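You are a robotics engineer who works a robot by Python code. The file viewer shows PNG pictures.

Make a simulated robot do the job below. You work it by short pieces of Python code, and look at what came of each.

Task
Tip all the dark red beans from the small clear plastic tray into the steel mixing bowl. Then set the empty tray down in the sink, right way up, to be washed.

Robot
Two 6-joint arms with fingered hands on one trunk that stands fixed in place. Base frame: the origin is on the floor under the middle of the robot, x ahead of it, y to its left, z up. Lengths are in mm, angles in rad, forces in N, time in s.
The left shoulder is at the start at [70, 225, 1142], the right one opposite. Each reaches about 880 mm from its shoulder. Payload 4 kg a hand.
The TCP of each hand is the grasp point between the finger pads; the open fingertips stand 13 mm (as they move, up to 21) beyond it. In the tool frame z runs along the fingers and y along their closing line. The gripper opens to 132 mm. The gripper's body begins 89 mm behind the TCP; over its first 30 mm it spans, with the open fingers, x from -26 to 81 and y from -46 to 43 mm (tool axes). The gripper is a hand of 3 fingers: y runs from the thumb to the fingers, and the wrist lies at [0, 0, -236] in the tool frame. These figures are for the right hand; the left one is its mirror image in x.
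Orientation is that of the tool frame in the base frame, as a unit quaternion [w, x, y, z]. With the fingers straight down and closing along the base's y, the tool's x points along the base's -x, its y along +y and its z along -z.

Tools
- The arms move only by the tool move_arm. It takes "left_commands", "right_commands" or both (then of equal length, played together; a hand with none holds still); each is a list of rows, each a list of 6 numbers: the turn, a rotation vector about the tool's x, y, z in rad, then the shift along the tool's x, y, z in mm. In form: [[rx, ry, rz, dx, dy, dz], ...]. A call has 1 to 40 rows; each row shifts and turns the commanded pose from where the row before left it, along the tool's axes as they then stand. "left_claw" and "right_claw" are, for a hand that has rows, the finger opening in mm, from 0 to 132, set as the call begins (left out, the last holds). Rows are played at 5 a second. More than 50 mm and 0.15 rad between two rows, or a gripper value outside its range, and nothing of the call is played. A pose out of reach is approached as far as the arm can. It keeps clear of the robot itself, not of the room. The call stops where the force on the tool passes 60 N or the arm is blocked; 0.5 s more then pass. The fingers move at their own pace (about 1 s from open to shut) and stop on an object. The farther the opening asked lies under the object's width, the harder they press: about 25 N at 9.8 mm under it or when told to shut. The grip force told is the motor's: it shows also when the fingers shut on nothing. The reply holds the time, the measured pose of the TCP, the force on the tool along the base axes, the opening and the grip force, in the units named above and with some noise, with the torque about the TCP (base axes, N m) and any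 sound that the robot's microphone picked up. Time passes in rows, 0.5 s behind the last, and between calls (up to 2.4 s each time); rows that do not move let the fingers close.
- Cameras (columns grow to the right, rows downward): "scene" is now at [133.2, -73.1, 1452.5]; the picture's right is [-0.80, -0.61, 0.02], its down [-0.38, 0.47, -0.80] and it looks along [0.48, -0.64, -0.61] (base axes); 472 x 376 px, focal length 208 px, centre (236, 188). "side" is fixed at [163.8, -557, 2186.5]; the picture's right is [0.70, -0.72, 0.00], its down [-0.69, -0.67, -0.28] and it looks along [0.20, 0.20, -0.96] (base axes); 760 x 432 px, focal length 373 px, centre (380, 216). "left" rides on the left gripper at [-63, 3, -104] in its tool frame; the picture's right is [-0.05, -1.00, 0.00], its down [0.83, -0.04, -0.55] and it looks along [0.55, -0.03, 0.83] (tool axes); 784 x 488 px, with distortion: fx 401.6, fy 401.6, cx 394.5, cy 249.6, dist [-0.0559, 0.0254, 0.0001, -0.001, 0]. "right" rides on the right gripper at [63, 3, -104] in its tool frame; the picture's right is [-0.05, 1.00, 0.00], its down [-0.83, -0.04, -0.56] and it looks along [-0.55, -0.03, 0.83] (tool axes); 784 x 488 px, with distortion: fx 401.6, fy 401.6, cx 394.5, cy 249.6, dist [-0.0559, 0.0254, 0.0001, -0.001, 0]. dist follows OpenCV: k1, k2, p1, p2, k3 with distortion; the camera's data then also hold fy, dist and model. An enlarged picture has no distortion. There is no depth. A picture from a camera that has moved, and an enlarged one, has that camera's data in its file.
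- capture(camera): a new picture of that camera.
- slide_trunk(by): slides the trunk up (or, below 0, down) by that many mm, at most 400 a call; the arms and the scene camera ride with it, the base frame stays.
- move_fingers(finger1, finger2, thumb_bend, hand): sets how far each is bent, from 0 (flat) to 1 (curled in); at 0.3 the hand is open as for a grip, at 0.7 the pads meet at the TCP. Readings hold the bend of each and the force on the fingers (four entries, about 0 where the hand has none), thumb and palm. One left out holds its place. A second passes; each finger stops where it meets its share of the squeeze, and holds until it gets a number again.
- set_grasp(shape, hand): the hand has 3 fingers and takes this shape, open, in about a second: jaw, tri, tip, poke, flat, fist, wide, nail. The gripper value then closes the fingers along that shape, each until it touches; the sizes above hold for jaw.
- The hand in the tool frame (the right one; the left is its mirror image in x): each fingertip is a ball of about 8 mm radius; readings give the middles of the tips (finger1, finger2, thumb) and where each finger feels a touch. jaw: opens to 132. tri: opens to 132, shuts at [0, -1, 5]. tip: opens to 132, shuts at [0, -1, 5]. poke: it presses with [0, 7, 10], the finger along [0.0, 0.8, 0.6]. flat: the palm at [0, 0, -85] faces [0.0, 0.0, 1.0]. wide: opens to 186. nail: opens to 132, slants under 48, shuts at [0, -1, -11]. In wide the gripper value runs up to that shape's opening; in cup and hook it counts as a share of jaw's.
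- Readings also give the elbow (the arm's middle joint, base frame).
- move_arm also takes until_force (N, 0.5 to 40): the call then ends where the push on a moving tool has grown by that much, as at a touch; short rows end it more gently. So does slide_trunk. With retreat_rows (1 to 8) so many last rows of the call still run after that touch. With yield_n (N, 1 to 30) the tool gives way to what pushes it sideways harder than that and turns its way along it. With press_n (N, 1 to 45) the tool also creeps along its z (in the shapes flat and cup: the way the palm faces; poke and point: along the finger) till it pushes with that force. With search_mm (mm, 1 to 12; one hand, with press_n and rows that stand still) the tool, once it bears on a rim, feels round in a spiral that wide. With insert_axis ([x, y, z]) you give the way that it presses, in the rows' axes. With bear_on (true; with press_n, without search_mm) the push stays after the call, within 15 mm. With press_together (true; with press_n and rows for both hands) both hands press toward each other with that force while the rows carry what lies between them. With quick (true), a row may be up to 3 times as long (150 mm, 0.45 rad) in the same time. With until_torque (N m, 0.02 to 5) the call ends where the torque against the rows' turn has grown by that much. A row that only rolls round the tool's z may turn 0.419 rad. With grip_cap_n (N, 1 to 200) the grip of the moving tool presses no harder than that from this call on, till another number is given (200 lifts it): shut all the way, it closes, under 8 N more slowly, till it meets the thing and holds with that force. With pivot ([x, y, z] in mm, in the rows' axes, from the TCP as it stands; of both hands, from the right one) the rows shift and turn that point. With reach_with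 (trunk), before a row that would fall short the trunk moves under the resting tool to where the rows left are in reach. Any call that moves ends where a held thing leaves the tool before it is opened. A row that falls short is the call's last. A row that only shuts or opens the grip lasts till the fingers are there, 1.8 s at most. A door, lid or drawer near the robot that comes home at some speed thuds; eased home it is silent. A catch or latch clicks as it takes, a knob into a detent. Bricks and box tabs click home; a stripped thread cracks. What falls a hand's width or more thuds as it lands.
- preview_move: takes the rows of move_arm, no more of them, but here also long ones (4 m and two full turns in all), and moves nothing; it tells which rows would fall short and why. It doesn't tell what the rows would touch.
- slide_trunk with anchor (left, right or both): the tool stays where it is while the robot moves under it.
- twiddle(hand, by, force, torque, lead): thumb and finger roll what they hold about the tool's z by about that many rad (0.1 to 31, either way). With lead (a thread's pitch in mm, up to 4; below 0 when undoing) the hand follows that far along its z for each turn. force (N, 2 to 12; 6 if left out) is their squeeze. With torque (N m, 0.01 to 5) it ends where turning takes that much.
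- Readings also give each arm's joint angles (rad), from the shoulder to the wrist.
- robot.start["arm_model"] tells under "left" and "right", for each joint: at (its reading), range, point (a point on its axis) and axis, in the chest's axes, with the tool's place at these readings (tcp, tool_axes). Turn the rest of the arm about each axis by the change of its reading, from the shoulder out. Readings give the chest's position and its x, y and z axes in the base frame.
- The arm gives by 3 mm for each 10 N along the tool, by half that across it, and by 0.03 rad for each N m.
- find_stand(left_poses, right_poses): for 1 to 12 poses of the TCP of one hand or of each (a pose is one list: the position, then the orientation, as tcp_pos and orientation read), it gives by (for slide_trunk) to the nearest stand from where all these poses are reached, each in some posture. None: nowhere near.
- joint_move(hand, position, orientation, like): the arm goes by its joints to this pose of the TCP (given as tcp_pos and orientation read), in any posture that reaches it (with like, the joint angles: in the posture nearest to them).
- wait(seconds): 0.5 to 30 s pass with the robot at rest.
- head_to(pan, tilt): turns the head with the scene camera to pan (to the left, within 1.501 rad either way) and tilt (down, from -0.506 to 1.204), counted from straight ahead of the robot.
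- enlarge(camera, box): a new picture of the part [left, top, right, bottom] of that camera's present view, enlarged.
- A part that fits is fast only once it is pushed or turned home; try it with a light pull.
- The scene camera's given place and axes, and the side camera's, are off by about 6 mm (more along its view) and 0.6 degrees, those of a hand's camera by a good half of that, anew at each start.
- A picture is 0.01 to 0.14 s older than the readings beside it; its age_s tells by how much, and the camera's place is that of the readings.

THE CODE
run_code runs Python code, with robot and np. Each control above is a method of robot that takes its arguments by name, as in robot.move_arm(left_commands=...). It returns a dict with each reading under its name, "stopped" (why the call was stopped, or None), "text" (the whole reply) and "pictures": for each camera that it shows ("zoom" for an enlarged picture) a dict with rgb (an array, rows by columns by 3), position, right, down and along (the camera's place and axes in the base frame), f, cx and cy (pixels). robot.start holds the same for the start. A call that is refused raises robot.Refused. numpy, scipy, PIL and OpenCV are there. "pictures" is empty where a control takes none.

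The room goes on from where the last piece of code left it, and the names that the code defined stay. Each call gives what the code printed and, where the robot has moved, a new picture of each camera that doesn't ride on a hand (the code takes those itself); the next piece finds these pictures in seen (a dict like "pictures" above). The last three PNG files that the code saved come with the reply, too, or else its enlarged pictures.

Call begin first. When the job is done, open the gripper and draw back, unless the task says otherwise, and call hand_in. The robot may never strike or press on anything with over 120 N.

Request:
begin()

```text
The code runs in /workdir/runs/start0.
time: 0.0
left_tcp_pos: [549.0, 224.8, 1240.9]
left_orientation: [0.0, 0.0, 1.0, 0.0]
left_contact_force: [-0.6, 0.3, -1.2]
left_wrist_torque: [0.0, 0.0, 0.0]
left_gripper_width: 131.6
left_grip_force: 0.1
left_shape: jaw
left_bend: [0.3, 0.3, 0.3]
left_finger forces: [0.0, 0.0, 0.0, 0.1, 0.1, 0.0]
left_fingertips: [[-13.1, 73.9, 5.0], [12.5, 74.0, 5.6], [0.9, -75.6, 4.2]]
left_joint angles: [2.805, 0.0, 0.0, 1.169, 0.0, -1.618, 1.571]
left_elbow: [204.5, 227.1, 1435.9]
right_tcp_pos: [546.8, -225.0, 1241.3]
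right_orientation: [-0.001, -0.001, 1.0, 0.0]
right_contact_force: [0.2, -0.4, -0.4]
right_wrist_torque: [-0.03, 0.0, 0.01]
right_gripper_width: 132.1
right_grip_force: 0.1
right_shape: jaw
right_bend: [0.3, 0.3, 0.3]
right_finger forces: [0.0, 0.1, 0.0, 0.0, 0.0, 0.0]
right_fingertips: [[12.0, 74.0, 4.7], [-11.8, 73.4, 4.9], [0.2, -75.5, 3.9]]
right_joint angles: [2.803, 0.0, 0.0, 1.164, 0.0, -1.621, -1.571]
right_elbow: [205.0, -224.4, 1436.7]
trunk travel left (down, up): [-675.0, 165.0]
chest position: [21.0, -0.3, 1142.2]
chest axes: [[0.9998, 0.0, -0.0191], [0.0, 1.0, 0.0], [0.0191, 0.0, 0.9998]]
head pan, tilt: [-0.92, 0.639]
at 0 s; pictures: scene, side
```

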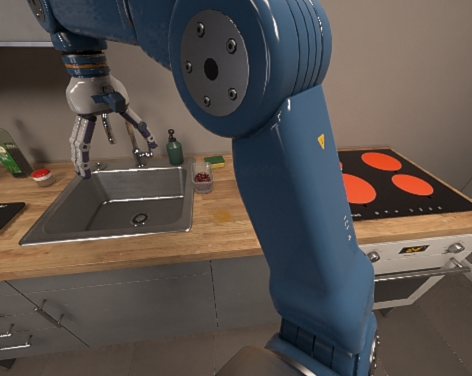

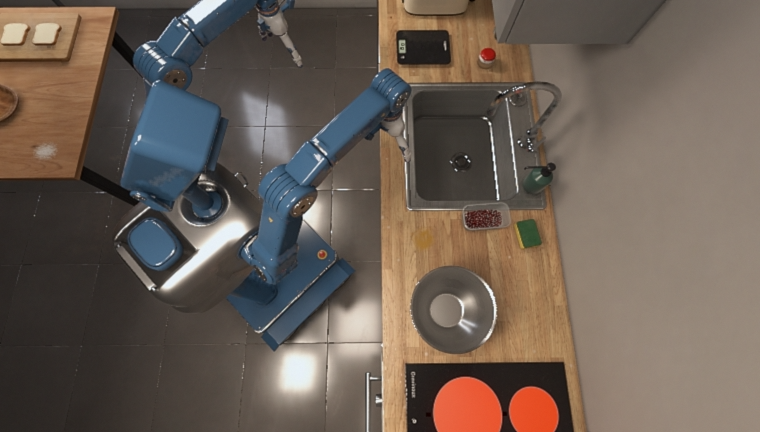

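```python
import numpy as np, json
from PIL import Image
print(robot.start.keys())
for k,v in robot.start['pictures'].items():
    print(k,{a:(b if a!='rgb' else b.shape) for a,b in v.items()})
print(robot.start['arm_model'])
z1=robot.enlarge(camera='side',box=[400,170,560,370])
z2=robot.enlarge(camera='side',box=[445,185,525,245])
z3=robot.enlarge(camera='scene',box=[160,140,250,220])
print(z1['text'])
for z in (z1,z2,z3):
    print({a:(b if a!='rgb' else b.shape) for a,b in z['pictures']['zoom'].items()})
```

```text
dict_keys(['stopped', 'text', 'time', 'left_tcp_pos', 'left_orientation', 'left_contact_force', 'left_wrist_torque', 'left_gripper_width', 'left_grip_force', 'left_shape', 'left_bend', 'left_finger forces', 'left_fingertips', 'left_joint angles', 'left_elbow', 'right_tcp_pos', 'right_orientation', 'right_contact_force', 'right_wrist_torque', 'right_gripper_width', 'right_grip_force', 'right_shape', 'right_bend', 'right_finger forces', 'right_fingertips', 'right_joint angles', 'right_elbow', 'trunk travel left (down, up)', 'chest position', 'chest axes', 'head pan, tilt', 'pictures', 'arm_model'])
scene {'position': array([ 133.2,  -73.1, 1452.5]), 'right': array([-0.7953, -0.606 ,  0.0152]), 'down': array([-0.3764,  0.474 , -0.796 ]), 'along': array([ 0.4752, -0.6388, -0.6051]), 'f': 207.8, 'cx': 236.0, 'cy': 188.0, 'age_s': 0.034, 'rgb': (376, 472, 3)}
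right {'position': array([ 485.1, -221.6, 1345.5]), 'right': array([5.260e-02, 9.986e-01, 6.000e-04]), 'down': array([ 0.8314, -0.0441,  0.554 ]), 'along': array([ 0.5532, -0.0286, -0.8326]), 'f': 401.6, 'cx': 394.5, 'cy': 249.6, 'fy': 401.6, 'dist': array([-0.0559,  0.0254,  0.0001, -0.001 ,  0.    ]), 'model': 'radial', 'age_s': 0.031, 'rgb': (488, 784, 3)}
left {'position': array([ 611.1,  228.7, 1343.9]), 'right': array([ 0.0522, -0.9987, -0.0013]), 'down': array([-0.8298, -0.0441,  0.5564]), 'along': array([-0.5557, -0.028 , -0.8309]), 'f': 401.6, 'cx': 394.5, 'cy': 249.6, 'fy': 401.6, 'dist': array([-0.0559,  0.0254,  0.0001, -0.001 ,  0.    ]), 'model': 'radial', 'age_s': 0.041, 'rgb': (488, 784, 3)}
side {'position': array([ 163.8, -557. , 2186.5]), 'right': array([ 0.6987, -0.7155,  0.    ]), 'down': array([-0.6863, -0.6701, -0.2828]), 'along': array([ 0.2023,  0.1976, -0.9592]), 'f': 373.0, 'cx': 380.0, 'cy': 216.0, 'age_s': 0.108, 'rgb': (432, 760, 3)}
{'left': {'at': [2.80422, 0.0, 0.0, 1.1685, 0.0, -1.61809, 1.5708], 'range': [[-1.15192, 2.96706], [-0.40143, 2.56563], [0.0, 0.0], [0.03491, 2.51327], [-2.86234, 2.86234], [-2.00713, 2.00713], [-3.00197, 3.00197]], 'point': [[48.2, 155.0, 1.4], [48.2, 225.0, 1.4], [78.5, 225.0, 93.3], [177.6, 225.0, 298.3], [276.3, 225.0, 336.8], [491.4, 225.0, 354.9], [493.4, 225.0, 299.9]], 'axis': [[0.0, -1.0, 0.0], [-0.9498, 0.0, 0.3129], [0.0, 0.0, 0.0], [0.0, 1.0, 0.0], [-0.9965, 0.0, -0.0839], [0.0, -1.0, 0.0], [-0.0367, 0.0, 0.9993]], 'slides': [False, False, False, False, False, False, False], 'tcp': [500.1, 225.0, 118.7], 'tool_axes': [[-0.9993, 0.0, -0.0367], [0.0, 1.0, 0.0], [0.0367, 0.0, -0.9993]]}, 'right': {'at': [2.8037, 0.0, 0.0, 1.16431, 0.0, -1.62176, -1.5708], 'range': [[-1.15192, 2.96706], [-0.40143, 2.56563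], [0.0, 0.0], [0.03491, 2.51327], [-2.86234, 2.86234], [-2.00713, 2.00713], [-3.00197, 3.00197]], 'point': [[48.2, -155.0, 1.4], [48.2, -225.0, 1.4], [78.5, -225.0, 93.2], [177.8, -225.0, 298.3], [276.3, -225.0, 337.0], [491.4, -225.0, 355.9], [493.4, -225.0, 301.0]], 'axis': [[0.0, -1.0, 0.0], [0.9496, 0.0, -0.3135], [0.0, 0.0, 0.0], [0.0, 1.0, 0.0], [0.9962, 0.0, 0.0876], [0.0, -1.0, 0.0], [0.0366, 0.0, -0.9993]], 'slides': [False, False, False, False, False, False, False], 'tcp': [500.0, -225.0, 119.8], 'tool_axes': [[-0.9993, 0.0, -0.0366], [0.0, 1.0, 0.0], [0.0366, 0.0, -0.9993]]}}
2.16 times; it has an f, cx and cy of its own
{'position': array([ 163.8, -557. , 2186.5]), 'right': array([ 0.6987, -0.7155,  0.    ]), 'down': array([-0.6863, -0.6701, -0.2828]), 'along': array([ 0.2023,  0.1976, -0.9592]), 'f': 805.8, 'cx': 164.0, 'cy': 99.4, 'age_s': 0.108, 'rgb': (432, 760, 3)}
{'position': array([ 163.8, -557. , 2186.5]), 'right': array([ 0.6987, -0.7155,  0.    ]), 'down': array([-0.6863, -0.6701, -0.2828]), 'along': array([ 0.2023,  0.1976, -0.9592]), 'f': 2685.9, 'cx': -376.0, 'cy': 223.2, 'age_s': 0.108, 'rgb': (432, 760, 3)}
{'position': array([ 133.2,  -73.1, 1452.5]), 'right': array([-0.7953, -0.606 ,  0.0152]), 'down': array([-0.3764,  0.474 , -0.796 ]), 'along': array([ 0.4752, -0.6388, -0.6051]), 'f': 976.6, 'cx': 381.7, 'cy': 225.6, 'age_s': 0.034, 'rgb': (376, 472, 3)}
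at 0 s; pictures: 002_zoom.png, 003_zoom.png, 004_zoom.png
```

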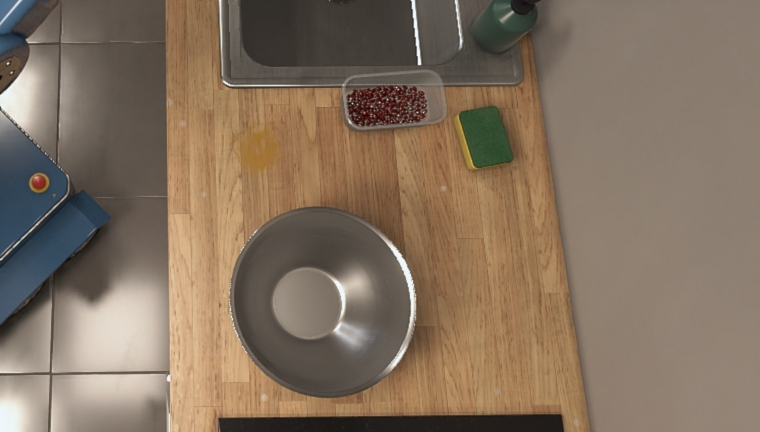

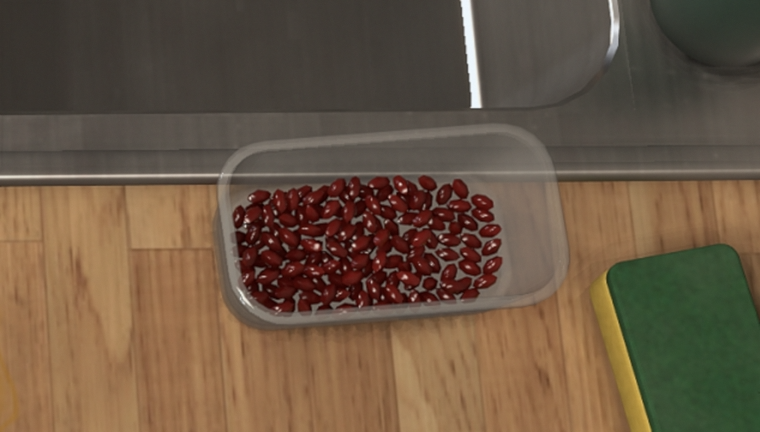

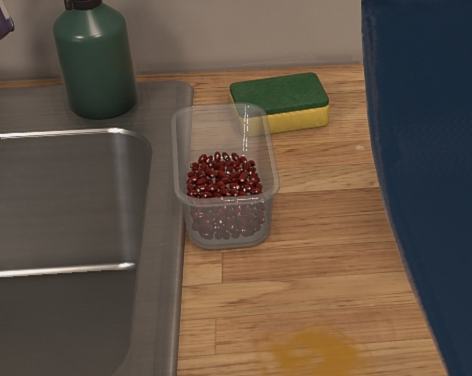

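```python
import cv2
from scipy.spatial.transform import Rotation as Rot
np.set_printoptions(precision=3,suppress=True,linewidth=150)
def ray(P,u,v):
    if 'dist' in P and P.get('dist') is not None:
        K=np.array([[P['f'],0,P['cx']],[0,P.get('fy',P['f']),P['cy']],[0,0,1]])
        x,y=cv2.undistortPoints(np.array([[[u,v]]],float),K,np.array(P['dist'],float))[0,0]
    else:
        x=(u-P['cx'])/P['f'];y=(v-P['cy'])/P['f']
    d=np.array(P['along'])+x*np.array(P['right'])+y*np.array(P['down'])
    return np.array(P['position'],float),d/np.linalg.norm(d)
def onz(P,u,v,z):
    o,d=ray(P,u,v); return o+d*(z-o[2])/d[2]
def tri(*obs):
    A=np.zeros((3,3));b=np.zeros(3);rs=[ray(*o) for o in obs]
    for o,d in rs:
        M=np.eye(3)-np.outer(d,d);A+=M;b+=M@o
    p=np.linalg.solve(A,b)
    return p,[round(float(np.linalg.norm(np.cross(p-o,d))),1) for o,d in rs]
def proj(P,p):
    q=np.array(p,float)-P['position']
    x=q@P['right']/(q@P['along']);y=q@P['down']/(q@P['along'])
    if 'dist' in P and P.get('dist') is not None:
        k1,k2,p1,p2,k3=P['dist'];r2=x*x+y*y;s=1+k1*r2+k2*r2**2+k3*r2**3
        x,y=x*s+2*p1*x*y+p2*(r2+2*x*x),y*s+p1*(r2+2*y*y)+2*p2*x*y
    return np.array([P['cx']+P['f']*x,P['cy']+P.get('fy',P['f'])*y])
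Z1,Z2,Z3=[z['pictures']['zoom'] for z in (z1,z2,z3)]
S0=robot.start['pictures']['scene'];D0=robot.start['pictures']['side']
print('stain',tri((Z1,258,150),(Z3,312,352)))
print('sponge c',tri((Z1,458,113),(Z3,240,104)),tri((Z1,513,160),(Z3,319,73)),tri((Z1,497,105),(Z3,230,84)))
print('drain',tri((D0,460,162),(S0,140,219)))
print('sink corner',tri((Z1,523,82),(Z3,191,84)))
print('sink front corner',tri((Z1,222,85),(S0,190,230)))
print('tray rim corners',tri((Z2,226,158),(Z3,178,199)),tri((Z2,243,316),(Z3,277,193)),tri((Z2,563,290),(Z3,263,106)),tri((Z2,535,131),(Z3,175,110)))
for k in ('right','left'):
    Image.fromarray(robot.start['pictures'][k]['rgb']).save(k+'0.png')
```

```text
stain (array([ 477.071, -462.005,  938.407]), [6.3, 6.3])
sponge c (array([ 728.734, -648.712,  973.504]), [4.5, 4.5]) (array([ 730.08 , -760.383,  961.269]), [0.2, 0.2]) (array([ 785.643, -687.41 ,  959.874]), [1.4, 1.4])
drain (array([ 857.328, -339.567,  778.255]), [1.3, 1.3])
sink corner (array([ 860.06 , -697.833,  930.087]), [0.3, 0.3])
sink front corner (array([ 513.757, -347.894,  938.127]), [3.9, 3.9])
tray rim corners (array([ 639.275, -487.015,  991.792]), [4.9, 4.9]) (array([ 586.064, -543.533,  990.326]), [3.3, 3.3]) (array([ 697.441, -642.701,  986.899]), [0.4, 0.4]) (array([ 749.304, -583.408,  989.967]), [2.5, 2.5])
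at 0 s; pictures: right0.png, left0.png
```

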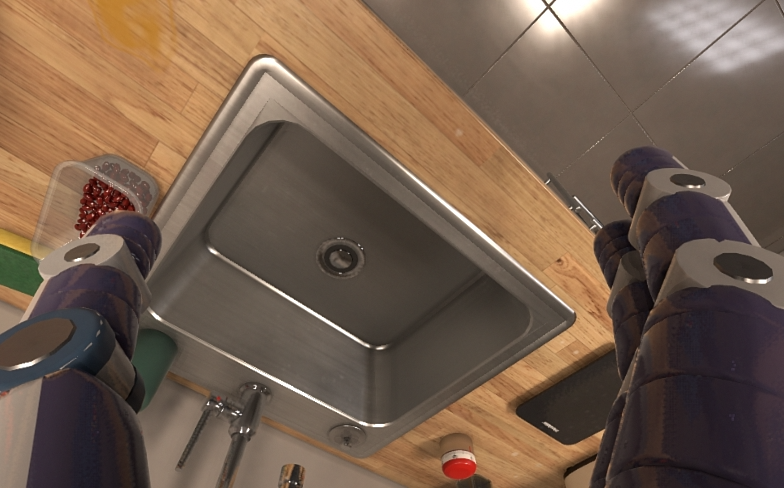

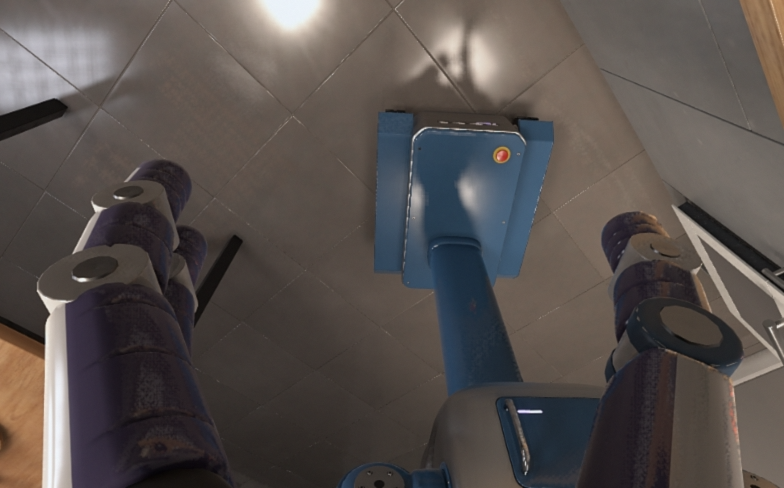

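```python
from scipy.optimize import least_squares
AM=robot.start['arm_model']['right']
at=np.array(AM['at']);rng=np.array(AM['range']);pts=np.array(AM['point']);axs=np.array(AM['axis'])
act=[0,1,3,4,5,6]
def fk(q,chest=None,full=False):
    cp,cA=chest if chest is not None else CH
    R=np.eye(3);t=np.zeros(3);J=[]
    for i in range(7):
        J.append(R@pts[i]+t)
        if i==2: continue
        a=axs[i]/np.linalg.norm(axs[i]);Ri=Rot.from_rotvec(a*(q[i]-at[i])).as_matrix()
        t=t+R@(pts[i]-Ri@pts[i]);R=R@Ri
    p=R@np.array(AM['tcp'])+t;Rt=R@np.array(AM['tool_axes']).T
    C=np.array(cA).T
    if full: return C@p+cp,C@Rt,[C@j+cp for j in J]
    return C@p+cp,C@Rt
def chest_of(r): return (np.array(r['chest position']),np.array(r['chest axes']))
CH=chest_of(robot.start)
def q2R(q): return Rot.from_quat([q[1],q[2],q[3],q[0]]).as_matrix()
def R2q(R):
    x,y,z,w=Rot.from_matrix(R).as_quat();return [float(w),float(x),float(y),float(z)]
p,R,J=fk(robot.start['right_joint angles'],full=True)
print(p,R,np.array(J),robot.start['right_tcp_pos'],robot.start['right_elbow'])
for z in (1020,1040,1060):
    c=[onz(Z1,*uv,z) for uv in [(231,302),(416,302),(323,207),(323,397)]]
    print(z,np.mean(c,0),np.linalg.norm(c[0]-c[1])/2,np.linalg.norm(c[2]-c[3])/2)
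c=[onz(Z1,*uv,935) for uv in [(272,302),(344,302),(308,267),(308,338)]]
print(np.mean(c,0),np.linalg.norm(c[0]-c[1])/2,np.linalg.norm(c[2]-c[3])/2)
z4=robot.enlarge(camera='side',box=[390,60,590,220]);Z4=z4['pictures']['zoom']
z5=robot.enlarge(camera='scene',box=[10,90,220,260]);Z5=z5['pictures']['zoom']
```

```text
[ 523.502 -225.3   1252.21 ] [[-1.    -0.     0.018]
 [-0.     1.    -0.   ]
 [-0.018 -0.    -1.   ]] [[  69.217 -155.3   1142.679]
 [  69.217 -225.3   1142.679]
 [ 101.328 -225.3   1233.86 ]
 [ 204.668 -225.3   1436.95 ]
 [ 303.902 -225.3   1473.722]
 [ 519.326 -225.3   1488.426]
 [ 520.297 -225.3   1433.499]] [546.8, -225.0, 1241.3] [205.0, -224.4, 1436.7]
1020 [ 355.398 -682.746 1020.   ] 129.97519368954642 129.89533914506876
1040 [ 352.113 -680.59  1040.   ] 127.74672915993565 127.66824374609628
1060 [ 348.828 -678.434 1060.   ] 125.51826463032495 125.44114834712384
[ 351.56  -676.978  935.   ] 54.27094103626071 51.997640279408465
at 0 s; pictures: 005_zoom.png, 006_zoom.png
```

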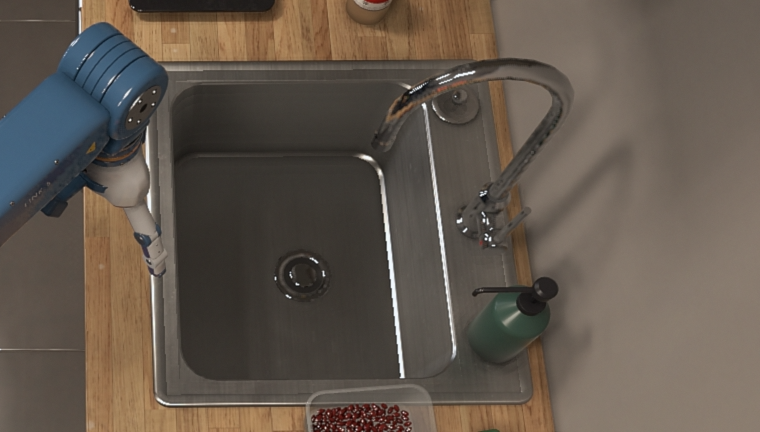

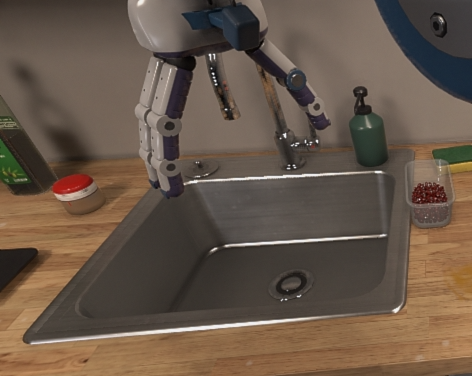

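```python
r=robot.start
for nm,(pp,RR) in {'read':(np.array(r['right_tcp_pos']),q2R(r['right_orientation'])),'model':fk(r['right_joint angles'])}.items():
    print(nm,[proj(Z5,pp+RR@np.array(t)).round() for t in r['right_fingertips']],[proj(Z4,pp+RR@np.array(t)).round() for t in r['right_fingertips']])
print('thumb',tri((Z5,321,121),(Z4,156,268)))
print('spout',tri((Z5,231,116),(Z4,380,146)))
print('tap base',tri((Z5,292,162),(Z4,475,222)))
print('soap top',tri((Z5,360,91),(Z4,545,289)))
print('drain',tri((Z5,291,284),(Z4,302,276)))
U=np.array([0.6987,-0.7155,0]);W=np.array([-0.7155,-0.6987,0]);Zv=np.array([0,0,1.])
def K(p): return np.array([p@U,p@W,p[2]])
for uv in [(172,90),(180,372),(455,370),(428,88)]: print('sink top',onz(Z4,*uv,933),K(onz(Z4,*uv,933)))
for uv in [(180,157),(378,160),(402,375)]: print('sink bot',onz(Z4,*uv,778),K(onz(Z4,*uv,778)))
print(K(np.array([668,-564,990])),K(np.array([352,-680,1040])),K(np.array([70,-225,1142])))
w=robot.wait(seconds=0.5);print(w['text'])
```

```text
read [array([163., 197.]), array([151., 187.]), array([314., 127.])] [array([ 53., 178.]), array([ 70., 164.]), array([165., 260.])]
model [array([170., 196.]), array([158., 185.]), array([326., 123.])] [array([ 38., 187.]), array([ 54., 172.]), array([150., 270.])]
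thumb (array([ 531.129, -302.003, 1247.668]), [1.5, 1.5])
spout (array([ 877.282, -352.345, 1133.228]), [2.4, 2.4])
tap base (array([1005.652, -484.595,  942.043]), [1.7, 1.7])
soap top (array([ 892.897, -606.809, 1091.37 ]), [1.3, 1.3])
drain (array([ 861.266, -342.462,  777.024]), [2.5, 2.5])
sink top [872.477 -43.67  933.   ] [ 640.846 -593.745  933.   ]
sink top [ 565.703 -342.963  933.   ] [ 640.647 -165.132  933.   ]
sink top [ 820.843 -600.25   933.   ] [1003.002 -167.919  933.   ]
sink top [1132.068 -304.751  933.   ] [1009.026 -597.065  933.   ]
sink bot [879.357 -72.442 778.   ] [ 666.239 -578.564  778.   ]
sink bot [1093.816 -299.717  778.   ] [ 978.697 -573.213  778.   ]
sink bot [ 841.194 -554.433  778.   ] [ 984.439 -214.492  778.   ]
[870.274 -83.887 990.   ] [ 732.482  223.26  1040.   ] [ 209.897  107.123 1142.   ]
time: 0.5
left_tcp_pos: [547.8, 226.6, 1238.5]
left_orientation: [-0.001, 0.0, 1.0, 0.0]
left_contact_force: [-0.4, 0.4, -0.1]
left_mean force: [-0.01, -0.16, -0.18]
left_wrist_torque: [-0.02, -0.03, 0.01]
left_gripper_width: 131.6
left_grip_force: 0.0
left_shape: jaw
left_bend: [0.3, 0.3, 0.3]
left_finger forces: [0.0, 0.1, 0.0, 0.1, 0.0, 0.1]
left_fingertips: [[-13.1, 73.9, 5.0], [12.5, 74.0, 5.6], [0.9, -75.6, 4.2]]
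left_joint angles: [2.803, 0.002, 0.0, 1.169, -0.002, -1.618, 1.571]
left_elbow: [204.5, 227.1, 1435.9]
right_tcp_pos: [547.2, -224.6, 1240.8]
right_orientation: [-0.001, -0.001, 1.0, 0.0]
right_contact_force: [0.4, 0.3, -0.3]
right_mean force: [0.09, 0.14, -0.21]
right_wrist_torque: [0.02, 0.01, 0.01]
right_gripper_width: 132.1
right_grip_force: 0.0
right_shape: jaw
right_bend: [0.3, 0.3, 0.3]
right_finger forces: [0.0, 0.0, 0.1, 0.0, 0.0, 0.0]
right_fingertips: [[12.0, 74.0, 4.7], [-11.8, 73.4, 4.9], [0.2, -75.5, 3.9]]
right_joint angles: [2.803, 0.0, 0.0, 1.164, 0.0, -1.621, -1.571]
right_elbow: [205.0, -224.4, 1436.7]
trunk travel left (down, up): [-675.0, 165.0]
chest position: [21.4, -0.3, 1142.2]
chest axes: [[0.9998, 0.0, -0.0193], [0.0, 1.0, 0.0], [0.0193, 0.0, 0.9998]]
head pan, tilt: [-0.92, 0.639]
at 1 s; pictures: scene, side
```

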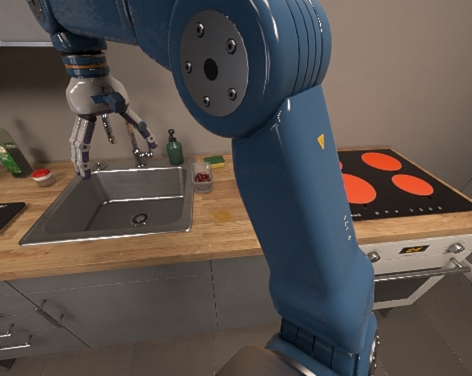

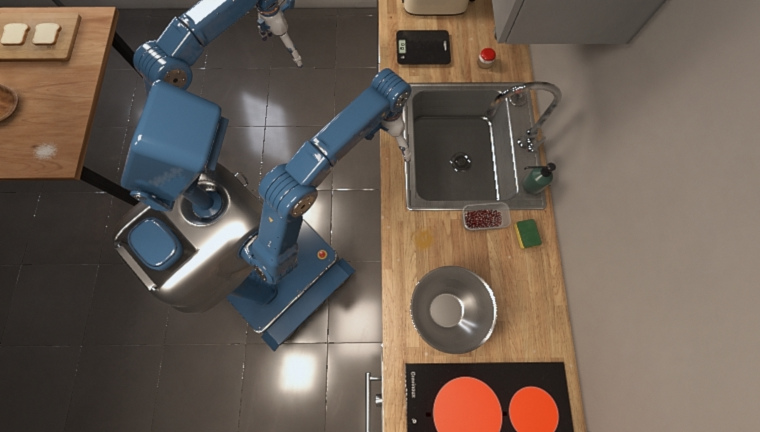

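```python
TILT=Rot.from_rotvec([0,0.0185,0]).as_matrix()
axn=[a/np.linalg.norm(a) if np.linalg.norm(a)>0 else a for a in axs]
def rod(a,t):
    Kx=np.array([[0,-a[2],a[1]],[a[2],0,-a[0]],[-a[1],a[0],0]]);return np.eye(3)+np.sin(t)*Kx+(1-np.cos(t))*Kx@Kx
T0=np.array(AM['tcp']);RT0=np.array(AM['tool_axes']).T
def FK(q,dz=0):
    cp,cA=CH;C=TILT@np.array(cA).T;c0=TILT@(cp+[0,0,dz])
    R=C;t=c0.copy();J=[];A=[]
    for i in range(7):
        J.append(R@pts[i]+t);A.append(R@axn[i])
        if i==2: continue
        Ri=rod(axn[i],q[i]-at[i]);t=t+R@(pts[i]-Ri@pts[i]);R=R@Ri
    return R@T0+t,R@RT0,np.array(J),np.array(A)
def IK(p,R,q0,dz=0,it=60,lim=True):
    q=np.array(q0,float)
    for k in range(it):
        pp,RR,J,A=FK(q,dz)
        e=np.r_[(p-pp)/300,Rot.from_matrix(R@RR.T).as_rotvec()]
        if np.linalg.norm(e)<1e-3: return q,True
        Jm=np.array([np.r_[np.cross(A[i],pp-J[i])/300,A[i]] for i in act]).T
        d=Jm.T@np.linalg.solve(Jm@Jm.T+1e-3*np.eye(6),e)
        d*=min(1,0.4/np.abs(d).max())
        q[act]+=d
        if lim: q=np.clip(q,rng[:,0],rng[:,1])
    return q,False
def allIK(p,R,dz=0,n=40):
    S=[];rs=np.random.RandomState(0)
    for k in range(n):
        q,ok=IK(p,R,rs.uniform(rng[:,0],rng[:,1]),dz)
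        if ok and not any(np.abs(q-s).max()<0.1 for s in S): S.append(q)
    return S
def margin(q): return np.minimum(q-rng[:,0],rng[:,1]-q)[act].min()
def azv(a): return np.array([np.cos(np.radians(a)),np.sin(np.radians(a)),0])
def handR(az,pitch):
    a=azv(az);t=np.radians(pitch)
    z=a*np.cos(t)-Zv*np.sin(t);x=a*np.sin(t)+Zv*np.cos(t)
    return np.array([x,np.cross(z,x),z]).T
def B(u,w,z): return U*u+W*w+Zv*z
print(FK(r['right_joint angles'])[0])
for dz in (0,100,160):
  for pitch in (40,50):
    print('dz',dz,'pitch',pitch)
    for s in allIK(np.array([668,-564,965])-20*azv(-41.5),handR(-41.5,pitch),dz,25): print('  grasp',s,round(margin(s),2),FK(s,dz)[2][3])
for dz in (0,-100,-200):
    for s in allIK(B(860,-300,812),handR(-25,45),dz,25): print(dz,'  sink',s,round(margin(s),2),K(FK(s,dz)[2][3]),K(FK(s,dz)[2][5]))
```

```text
[ 546.577 -225.3   1242.312]
dz 0 pitch 40
  grasp [2.486 0.693 0.    1.667 1.023 0.601 0.351] 0.48 [ 268.735 -431.291 1316.383]
  grasp [ 2.486  0.693  0.     1.667 -2.118 -0.6   -2.79 ] 0.21 [ 268.778 -431.26  1316.375]
dz 0 pitch 50
  grasp [ 2.481  0.666  0.     1.536  1.566  0.542 -0.15 ] 0.49 [ 273.02  -424.712 1319.55 ]
  grasp [ 2.481  0.666  0.     1.536 -1.576 -0.542  2.992] 0.01 [ 273.002 -424.679 1319.605]
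dz 100 pitch 40
  grasp [2.209 0.644 0.    1.602 0.711 0.566 0.769] 0.76 [ 319.655 -418.862 1366.638]
  grasp [ 2.209  0.644  0.     1.603 -2.431 -0.566 -2.372] 0.43 [ 319.665 -418.856 1366.631]
dz 100 pitch 50
  grasp [2.233 0.642 0.    1.499 1.246 0.419 0.245] 0.73 [ 316.779 -418.546 1372.185]
  grasp [ 2.233  0.642  0.     1.499 -1.896 -0.419 -2.896] 0.11 [ 316.814 -418.501 1372.191]
dz 160 pitch 40
  grasp [2.022 0.589 0.    1.515 0.566 0.555 1.005] 0.94 [ 349.359 -404.468 1386.485]
  grasp [ 2.022  0.589  0.     1.516 -2.575 -0.555 -2.136] 0.29 [ 349.373 -404.449 1386.483]
dz 160 pitch 50
  grasp [2.058 0.601 0.    1.428 1.04  0.36  0.523] 0.91 [ 344.152 -407.764 1394.585]
  grasp [ 2.058  0.601  0.     1.428 -2.101 -0.36  -2.619] 0.38 [ 344.186 -407.725 1394.57 ]
0   sink [ 1.75   0.201  0.     0.865  2.001  0.21  -0.292] 0.6 [ 491.65   -89.014 1162.297] [ 703.724 -240.99   979.004]
0   sink [ 1.751  0.2    0.     0.865 -1.142 -0.21   2.852] 0.15 [ 491.632  -89.033 1162.355] [ 703.655 -240.979  978.979]
-100   sink [ 1.992  0.214  0.     1.009  2.211  0.285 -0.549] 0.62 [ 482.89   -73.904 1137.152] [ 703.766 -240.973  979.127]
-100   sink [ 1.992  0.214  0.     1.009 -0.93  -0.285  2.592] 0.41 [ 482.884  -73.973 1137.047] [ 703.768 -241.033  979.028]
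-200   sink [ 2.167  0.214  0.     1.012  2.459  0.425 -0.834] 0.4 [ 466.8    -57.314 1088.102] [ 703.63  -240.89   979.092]
-200   sink [ 2.166  0.214  0.     1.011 -0.68  -0.426  2.305] 0.62 [ 466.861  -57.459 1087.849] [ 703.784 -241.031  979.04 ]
at 1 s; pictures: none, as the robot has not moved
```

```python
import time
BOWL=np.array([352.,-680.,1040.]);BR=128
def Rz(a): return rod(Zv,np.radians(a))
def trayR(psi,phi,tau):
    d=azv(phi);return Rz(psi)@rod(np.cross(Zv,d),np.radians(tau))
def pour_pose(psi,phi,tau,lipw,th,g,lip):
    Rt=trayR(psi,phi,tau);o=lipw-Rt@lip
    return o+Rt@g,Rt@handR(0,th),o,Rt
t0=time.time()
g=np.array([-20,0,-25.])
for dz in (0,150):
  for phi in (-45,45):
    lip=np.array([72,35*np.sign(phi),0.])
    th=45
    for psi0 in (-45,-75):
      for k in (0,0.4,0.8):
        q=np.array([2.2,0.9,0,1.9,0.8,0.6,0.6]);ms=[];mx=0;ok=True;out=[]
        for tau in range(0,136,9):
            psi=psi0+np.sign(phi)*k*tau
            p,R,o,Rt=pour_pose(psi,phi,tau,BOWL+[0,0,np.interp(tau,[0,60,135],[80,0,-10])],th,g,lip)
            qn,o_=IK(p,R,q,dz);ok&=o_
            if tau>0: mx=max(mx,np.abs(qn-q).max())
            q=qn;ms.append(margin(q))
        print(dz,phi,psi0,k,ok,'marg %.2f step %.2f'%(min(ms),mx),q,'hand z',R[:,2])
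print(time.time()-t0)
```

```text
0 -45 -45 0 False marg 0.00 step 1.42 [ 2.585  1.59   0.     0.045  2.862  2.007 -0.81 ] hand z [0.5   0.854 0.146]
0 -45 -45 0.4 False marg 0.00 step 2.13 [ 2.247  1.742  0.     2.513 -1.555  1.609  2.907] hand z [0.984 0.097 0.146]
0 -45 -45 0.8 False marg 0.00 step 0.76 [ 2.438  1.789  0.     2.513 -1.242  1.678  2.543] hand z [ 0.657 -0.739  0.146]
0 -45 -75 0 False marg 0.00 step 1.40 [ 2.967  1.669  0.     0.035  2.591  2.007 -0.746] hand z [0.86  0.489 0.146]
0 -45 -75 0.4 False marg 0.00 step 1.34 [ 2.131  1.856  0.     2.513 -1.489  1.628  2.862] hand z [ 0.901 -0.408  0.146]
0 -45 -75 0.8 False marg 0.00 step 0.39 [ 2.787  1.372  0.     2.414 -0.116  2.007  2.918] hand z [ 0.2   -0.969  0.146]
0 45 -45 0 False marg 0.00 step 0.62 [ 2.024  0.592  0.     0.969  1.545  2.007 -1.996] hand z [-0.854 -0.5    0.146]
0 45 -45 0.4 False marg 0.00 step 0.31 [ 2.967  1.681  0.     2.285 -0.242  2.007 -2.619] hand z [-0.097 -0.984  0.146]
0 45 -45 0.8 False marg 0.00 step 0.87 [ 2.312  1.857  0.     2.513 -1.36   1.656 -2.584] hand z [ 0.739 -0.657  0.146]
0 45 -75 0 False marg 0.00 step 0.62 [ 1.56   0.563  0.     0.135  1.662  2.007 -2.483] hand z [-0.989 -0.006  0.146]
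0 45 -75 0.4 False marg 0.00 step 0.64 [ 2.386  0.693  0.     1.657  1.284  2.007 -1.69 ] hand z [-0.576 -0.804  0.146]
0 45 -75 0.8 False marg 0.00 step 0.40 [ 2.781  1.636  0.     2.513 -0.46   1.962 -2.561] hand z [ 0.312 -0.939  0.146]
150 -45 -45 0 False marg 0.00 step 1.32 [ 2.967  2.004  0.     0.035  2.589  2.007 -0.655] hand z [0.5   0.854 0.146]
150 -45 -45 0.4 False marg 0.00 step 1.52 [ 2.967  1.897  0.     0.035  2.196  2.007 -1.368] hand z [0.984 0.097 0.146]
150 -45 -45 0.8 False marg 0.00 step 1.75 [ 2.038  1.823  0.     2.258 -1.205  1.7    2.866] hand z [ 0.657 -0.739  0.146]
150 -45 -75 0 False marg 0.00 step 2.05 [ 2.967  1.921  0.     0.035  2.862  2.007 -0.905] hand z [0.86  0.489 0.146]
150 -45 -75 0.4 False marg 0.00 step 1.64 [ 1.551  1.43   0.     2.094 -1.274  2.007  3.002] hand z [ 0.901 -0.408  0.146]
150 -45 -75 0.8 False marg 0.00 step 0.45 [ 2.384  1.62   0.     2.191 -0.364  2.007  3.002] hand z [ 0.2   -0.969  0.146]
150 45 -45 0 False marg 0.00 step 0.26 [ 1.563  0.524  0.     0.662  1.803  2.007 -1.913] hand z [-0.854 -0.5    0.146]
150 45 -45 0.4 False marg 0.00 step 0.53 [ 2.868  2.234  0.     2.044 -0.886  2.007 -2.698] hand z [-0.097 -0.984  0.146]
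150 45 -45 0.8 False marg 0.00 step 0.78 [ 1.69   1.433  0.     2.228 -1.109  2.007 -1.782] hand z [ 0.739 -0.657  0.146]
150 45 -75 0 False marg 0.00 step 0.46 [ 1.486  0.537  0.     0.435  1.975  1.974 -2.089] hand z [-0.989 -0.006  0.146]
150 45 -75 0.4 False marg 0.00 step 0.27 [ 1.929  0.572  0.     1.463  1.513  1.903 -1.446] hand z [-0.576 -0.804  0.146]
150 45 -75 0.8 False marg 0.00 step 0.39 [ 2.287  1.738  0.     2.275 -0.579  1.976 -2.085] hand z [ 0.312 -0.939  0.146]
16.153279304504395
at 1 s; pictures: none, as the robot has not moved
```

```python
SH=pts[1];EL=pts[3];WR=pts[5]
def wrap(a): return (a+np.pi)%(2*np.pi)-np.pi
def ang_about(a,v,w):
    v=v-a*(a@v);w=w-a*(a@w);return np.arctan2(a@np.cross(v,w),v@w)
def two_axes(a1,a2,v,w):
    # rod(a1,t1)@rod(a2,t2)@v=w
    c=a1@a2;al=(c*(a2@v)-a1@w)/(c*c-1);be=(c*(a1@w)-a2@v)/(c*c-1)
    n=np.cross(a1,a2);g2=(v@v-al*al-be*be-2*al*be*c)/(n@n)
    if g2<0: return []
    out=[]
    for s in (1,-1):
        m=al*a1+be*a2+s*np.sqrt(g2)*n
        out.append((ang_about(a1,m,w),ang_about(a2,v,m)))
    return out
WT=RT0.T@(WR-T0)
def fit(v,i):
    for k in (0,-1,1):
        x=v+2*np.pi*k
        if rng[i,0]<=x<=rng[i,1]: return x
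    return None
def CIK(p,R,dz=0):
    cp,cA=CH;C=TILT@np.array(cA).T;c0=TILT@(cp+[0,0,dz])
    w=C.T@(p+R@WT-c0)-SH;Rc=C.T@R
    a=EL-SH;b=WR-EL;la=np.linalg.norm(a);lb=np.linalg.norm(b)
    cs=(w@w-la*la-lb*lb)/(2*la*lb)
    if abs(cs)>1: return []
    e0=ang_about(axn[3],a,b);S=[]
    for e in (np.arccos(cs),-np.arccos(cs)):
        d3=e-e0;q3=fit(at[3]+d3,3)
        if q3 is None: continue
        R3=rod(axn[3],d3);v=a+R3@b
        for d0,d1 in two_axes(axn[0],axn[1],v,w):
            q0=fit(at[0]+d0,0);q1=fit(at[1]+d1,1)
            if q0 is None or q1 is None: continue
            Ra=rod(axn[0],d0)@rod(axn[1],d1)@R3
            Rw=Ra.T@Rc@RT0.T
            for d4,d5 in two_axes(axn[4],axn[5],axn[6],Rw@axn[6]):
                Rb=(rod(axn[4],d4)@rod(axn[5],d5)).T@Rw
                d6=ang_about(axn[6],np.array([0,1.,0]),Rb[:,1])
                qq=[fit(at[4]+d4,4),fit(at[5]+d5,5),fit(at[6]+d6,6)]
                if None in qq: continue
                S.append(np.array([q0,q1,0,q3]+qq))
    return S
print(CIK(np.array([668,-564,965])-20*azv(-41.5),handR(-41.5,40)))
t0=time.time()
for th in (30,38):
  g=np.array([-30,0,-25.])
  for phi in (-60,-45,-30,0,30,45,60):
    lip=np.array([72,35*np.sign(phi),0.])
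    for dz in (-150,0,150):
        best=[]
        for psi in range(-180,180,10):
            p,R,o,Rt=pour_pose(psi,phi,130,BOWL+[0,0,-10],th,g,lip)
            for q in CIK(p,R,dz):
                if q[5]>0: best.append((margin(q),psi,q,np.degrees(np.arctan2(R[1,2],R[0,2])),R[2,2]))
        if best:
            b=max(best,key=lambda x:x[0]);print(th,phi,dz,'n',len(best),'m %.2f psi %d'%b[:2],b[2],'haz %.0f hz %.2f'%b[3:])
print(time.time()-t0)
```

```text
[array([ 2.486,  0.693,  0.   ,  1.667, -2.118, -0.6  , -2.79 ]), array([2.486, 0.693, 0.   , 1.667, 1.023, 0.601, 0.351])]
30 -60 0 n 2 m 0.01 psi 170 [ 2.462  0.649  0.     1.68   1.31   1.969 -2.988] haz -119 hz -0.01
30 -60 150 n 4 m 0.24 psi 170 [ 2.033  0.557  0.     1.537  1.469  1.765 -2.725] haz -119 hz -0.01
30 -45 -150 n 1 m 0.01 psi 150 [2.95  0.655 0.    1.719 1.215 1.985 2.995] haz -113 hz -0.15
30 -45 0 n 3 m 0.05 psi 140 [ 2.556  0.689  0.     1.63   1.383  1.954 -2.919] haz -123 hz -0.15
30 -45 150 n 6 m 0.27 psi 140 [ 2.16   0.633  0.     1.552  1.509  1.739 -2.645] haz -123 hz -0.15
30 -30 0 n 3 m 0.04 psi 110 [ 2.644  0.735  0.     1.617  1.43   1.964 -2.782] haz -127 hz -0.25
30 -30 150 n 6 m 0.27 psi 110 [ 2.27   0.71   0.     1.585  1.527  1.739 -2.501] haz -127 hz -0.25
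30 0 -150 n 1 m 0.02 psi 60 [ 2.952  0.651  0.     1.526  1.389  1.963 -2.786] haz -120 hz -0.34
30 0 0 n 3 m 0.08 psi 50 [ 2.642  0.744  0.     1.523  1.5    1.931 -2.414] haz -130 hz -0.34
30 0 150 n 6 m 0.30 psi 50 [ 2.295  0.741  0.     1.518  1.581  1.704 -2.149] haz -130 hz -0.34
30 30 -150 n 1 m 0.01 psi 0 [ 2.851  0.613  0.     1.467  1.373  1.998 -2.354] haz -123 hz -0.25
30 30 0 n 3 m 0.06 psi 0 [ 2.671  0.751  0.     1.658  1.383  1.948 -1.979] haz -123 hz -0.25
30 30 150 n 6 m 0.28 psi 0 [ 2.291  0.723  0.     1.627  1.471  1.728 -1.684] haz -123 hz -0.25
30 45 0 n 1 m 0.01 psi -30 [ 2.565  0.694  0.     1.644  1.43   2.001 -1.725] haz -127 hz -0.15
30 45 150 n 6 m 0.24 psi -30 [ 2.166  0.637  0.     1.566  1.562  1.771 -1.458] haz -127 hz -0.15
30 60 150 n 5 m 0.19 psi -50 [ 2.081  0.582  0.     1.664  1.51   1.817 -1.177] haz -121 hz -0.01
38 -60 150 n 6 m 0.19 psi 170 [ 1.991  0.557  0.     1.589  1.36   1.817 -2.661] haz -113 hz 0.09
38 -45 0 n 2 m 0.01 psi 140 [ 2.538  0.711  0.     1.711  1.254  2.002 -2.875] haz -119 hz -0.03
38 -45 150 n 5 m 0.22 psi 140 [ 2.107  0.62   0.     1.593  1.416  1.788 -2.58 ] haz -119 hz -0.03
38 -30 150 n 7 m 0.22 psi 110 [ 2.198  0.68   0.     1.607  1.459  1.785 -2.441] haz -123 hz -0.13
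38 0 0 n 2 m 0.03 psi 50 [ 2.564  0.724  0.     1.53   1.44   1.981 -2.38 ] haz -130 hz -0.21
38 0 150 n 6 m 0.25 psi 50 [ 2.187  0.687  0.     1.478  1.571  1.754 -2.119] haz -130 hz -0.21
38 30 0 n 1 m 0.00 psi 0 [ 2.559  0.715  0.     1.604  1.375  2.006 -1.954] haz -127 hz -0.13
38 30 150 n 5 m 0.22 psi 0 [ 2.162  0.659  0.     1.528  1.52   1.784 -1.679] haz -127 hz -0.13
38 45 150 n 7 m 0.17 psi -20 [ 2.141  0.644  0.     1.677  1.444  1.832 -1.371] haz -121 hz -0.03
38 60 150 n 5 m 0.17 psi 100 [ 2.326  1.81   0.     0.458 -2.436  1.833  0.247] haz 23 hz 0.09
0.509636402130127
at 1 s; pictures: none, as the robot has not moved
```

```python
r=robot.slide_trunk(by=150)
def show(r):
    print('t',r['time'],'stop',r['stopped'],'tcp',r['right_tcp_pos'],'K',K(np.array(r['right_tcp_pos'])),'quat',r['right_orientation'])
    print(' F',r['right_contact_force'],r.get('right_mean force'),'T',r['right_wrist_torque'],'w',r['right_gripper_width'],'gf',r['right_grip_force'],'ff',r['right_finger forces'])
    print(' q',r['right_joint angles'],'chest',r['chest position'],r['trunk travel left (down, up)'])
    for l in r['text'].split('\n'):
        if not l.startswith(('left_','right_','time','trunk travel','chest','head')): print('  >',l)
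show(r);CH=chest_of(r)
print(FK(r['right_joint angles'])[0])
TC=np.array([668,-564,990.]);AZ=-41.5
pv=TC-110*azv(AZ)+[0,0,110];Rv=handR(AZ,38)
S=CIK(pv,Rv);print(S)
qv=[s for s in S if s[5]>0][0];q0=np.array(r['right_joint angles'])
for t in np.linspace(0,1,9):
    p,R,J,A=FK(q0+(qv-q0)*t);print(K(p),K(J[5]),K(J[3]))
```

```text
t 2.9 stop None tcp [547.5, -225.4, 1389.8] K [ 543.812 -234.249 1389.8  ] quat [-0.001, -0.001, 1.0, 0.0]
 F [0.3, 1.1, -0.3] None T [-0.02, -0.01, -0.01] w 132.1 gf 0.2 ff [0.1, 0.0, 0.0, 0.1, 0.1, 0.1]
 q [2.815, 0.0, 0.0, 1.182, 0.0, -1.618, -1.571] chest [24.5, 0.8, 1290.7] [-825.0, 15.0]
[ 548.905 -224.2   1390.349]
[array([ 2.631,  0.804,  0.   ,  2.062, -2.397, -0.899, -2.549]), array([2.631, 0.804, 0.   , 2.062, 0.745, 0.899, 0.592])]
[ 543.935 -236.093 1390.349] [ 544.615 -236.79  1626.601] [ 323.939  -10.807 1582.943]
[ 582.82  -271.964 1350.437] [ 582.324 -212.41  1579.062] [ 351.362    7.428 1578.192]
[ 621.505 -299.376 1319.995] [ 609.916 -187.817 1527.931] [ 377.587   26.423 1570.323]
[ 663.05  -311.516 1294.383] [ 627.162 -163.589 1475.072] [ 402.252   46.086 1559.472]
[ 706.099 -303.405 1267.331] [ 634.205 -140.236 1422.337] [ 425.013   66.315 1545.812]
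[ 745.018 -272.961 1233.71 ] [ 631.545 -118.175 1371.497] [ 445.553   86.997 1529.552]
[ 771.683 -221.503 1191.916] [ 620.001  -97.722 1324.171] [ 463.583  108.006 1510.928]
[ 778.337 -153.534 1144.985] [ 600.666  -79.072 1281.765] [ 478.846  129.206 1490.206]
[ 760.551  -75.869 1099.996] [ 574.842  -62.294 1245.421] [ 491.122  150.453 1467.674]
at 3 s; pictures: scene, side
```

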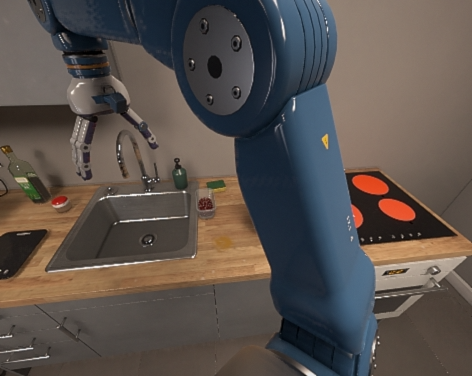

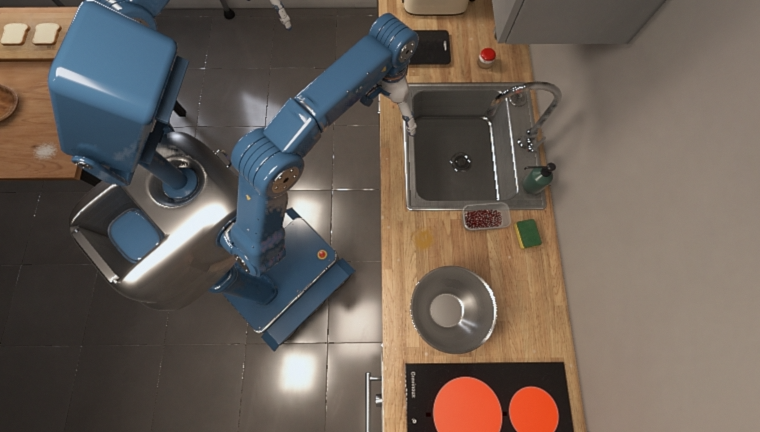

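```python
pv=TC-160*azv(AZ)+[0,0,200];Rv=handR(AZ,45)
S=CIK(pv,Rv);qv=[s for s in S if s[5]>0][0];print(qv)
r=robot.joint_move(hand='right',position=pv.tolist(),orientation=R2q(Rv),like=qv.tolist())
show(r);CH=chest_of(r);print(FK(r['right_joint angles'])[0],pv)
def cap(name,cam='right'):
    P=robot.capture(camera=cam)['pictures'][cam];Image.fromarray(P['rgb']).save(name+'.png');return P
V1=cap('v1')
```

```text
Traceback (most recent call last):
  File "code9", line 3, in <module>
    S=CIK(pv,Rv);qv=[s for s in S if s[5]>0][0];print(qv)
                    ~~~~~~~~~~~~~~~~~~~~~~~~^^^
IndexError: list index out of range
at 3 s; pictures: none, as the robot has not moved
```

```python
for back,up,pit in [(120,130,45),(110,110,38),(120,150,45),(100,130,40)]:
    pv=TC-back*azv(AZ)+[0,0,up];Rv=handR(AZ,pit);print(back,up,pit,[s for s in CIK(pv,Rv) if s[5]>0])
pv=TC-110*azv(AZ)+[0,0,120];Rv=handR(AZ,38)
qv=[s for s in CIK(pv,Rv) if s[5]>0][0];print(qv)
r=robot.joint_move(hand='right',position=pv.tolist(),orientation=R2q(Rv),like=qv.tolist())
show(r);CH=chest_of(r);print(FK(r['right_joint angles'])[0],pv)
def cap(name,cam='right'):
    P=robot.capture(camera=cam)['pictures'][cam];Image.fromarray(P['rgb']).save(name+'.png');return P
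V1=cap('v1')
```

```text
120 130 45 [array([2.743, 0.811, 0.   , 2.038, 1.026, 0.838, 0.334])]
110 110 38 [array([2.631, 0.804, 0.   , 2.062, 0.745, 0.899, 0.592])]
120 150 45 [array([2.798, 0.809, 0.   , 2.037, 1.092, 0.849, 0.266])]
100 130 40 [array([2.689, 0.803, 0.   , 2.014, 0.878, 0.848, 0.451])]
[2.663 0.81  0.    2.066 0.774 0.902 0.555]
t 6.9 stop None tcp [584.0, -490.8, 1109.9] K [ 759.208  -74.93  1109.9  ] quat [0.157, 0.842, -0.317, 0.408]
 F [0.4, 1.5, 1.1] None T [-0.01, -0.01, 0.02] w 132.2 gf 0.0 ff [0.1, 0.0, 0.0, 0.1, 0.0, 0.0]
 q [2.658, 0.798, 0.0, 2.058, 0.785, 0.892, 0.553] chest [24.0, 0.1, 1291.1] [-825.0, 15.0]
[ 586.717 -491.639 1110.333] [ 585.615 -491.112 1110.   ]
at 7 s; pictures: scene, side, v1.png
```

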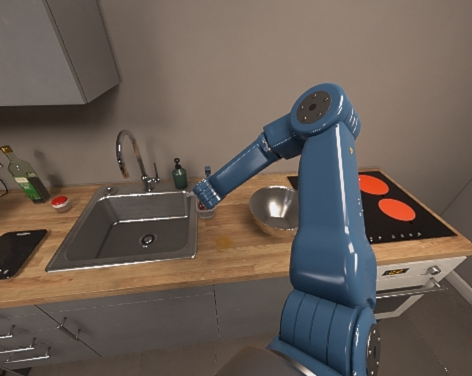

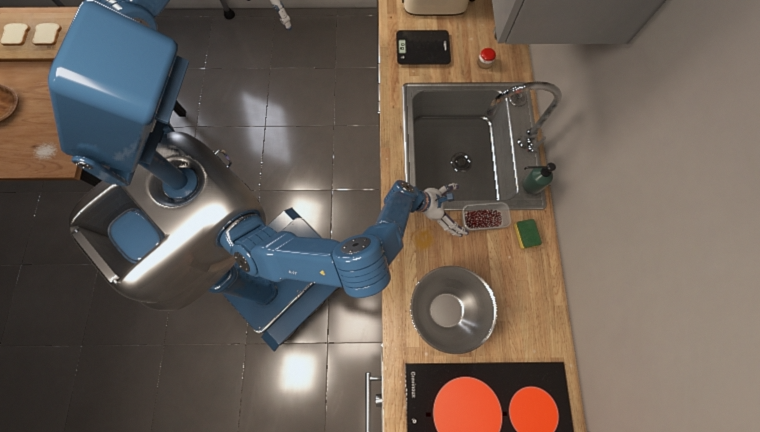

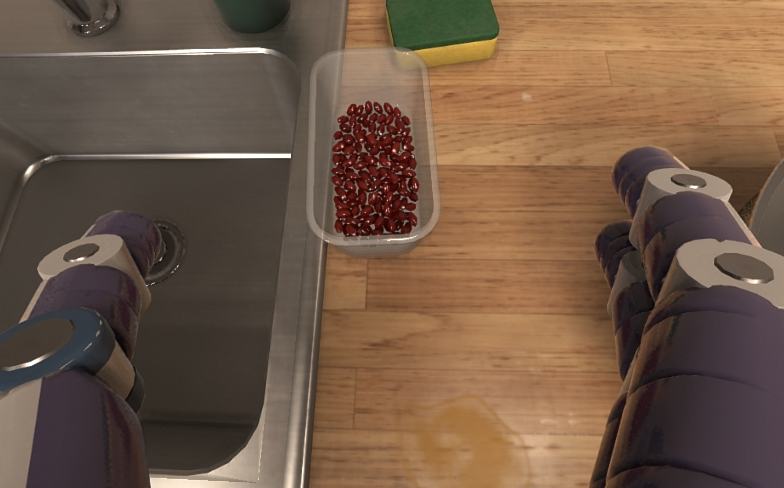

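```python
def pose(r): return np.array(r['right_tcp_pos']),q2R(r['right_orientation'])
def rows_for(p,R,targets,mm=30,rad=0.1):
    rows=[]
    for pt,Rt in targets:
        rv=Rot.from_matrix(R.T@Rt).as_rotvec()
        n=int(max(1,np.ceil(np.linalg.norm(pt-p)/mm),np.ceil(np.linalg.norm(rv)/rad)))
        dp=(pt-p)/n;dR=Rot.from_rotvec(rv/n).as_matrix()
        for i in range(n):
            rows.append([float(x) for x in np.r_[rv/n,R.T@dp]]);R=R@dR;p=p+dp
    return rows
def go(targets,mm=30,rad=0.1,quiet=False,**kw):
    global r,CH
    p,R=pose(r);rows=rows_for(p,R,targets,mm,rad)
    r=robot.move_arm(right_commands=rows,**kw);CH=chest_of(r)
    p,R=pose(r)
    if not quiet: show(r)
    print(' rows',len(rows),'err',p-targets[-1][0],'rot err %.3f'%np.linalg.norm(Rot.from_matrix(R.T@targets[-1][1]).as_rotvec()),r['stopped'])
    return r
def zoom(name,cam,box):
    P=robot.enlarge(camera=cam,box=box)['pictures']['zoom'];Image.fromarray(P['rgb']).save(name+'.png');return P
V1z=zoom('v1z','right',[270,30,480,270])
p2=B(800,40,1130);R2=handR(-50,45)
print(CIK(p2,R2))
go([(p2,R2)])
V2=cap('v2')
```

```text
[]
t 8.3 stop None tcp [540.1, -599.3, 1130.6] K [ 806.167   32.289 1130.6  ] quat [0.18, 0.834, -0.4, 0.335]
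 F [0.4, -0.4, -0.8] None T [0.02, -0.03, 0.01] w 132.2 gf 0.0 ff [0.0, 0.0, 0.1, 0.0, 0.0, 0.0]
 q [2.995, 1.306, 0.0, 1.895, 0.963, 1.187, -0.089] chest [25.9, -0.1, 1290.5] [-825.0, 15.0]
  > right hand out of reach, approached as far as the arm can: row 5 (row 5: the arm is stretched; short by 6.0 mm and 0.0 rad)
  > right joints allow a turn about the tool's z of: [2.967, -2.967]
 rows 5 err [9.76  1.048 0.6  ] rot err 0.048 None
at 8 s; pictures: scene, side, v1z.png, v2.png
```

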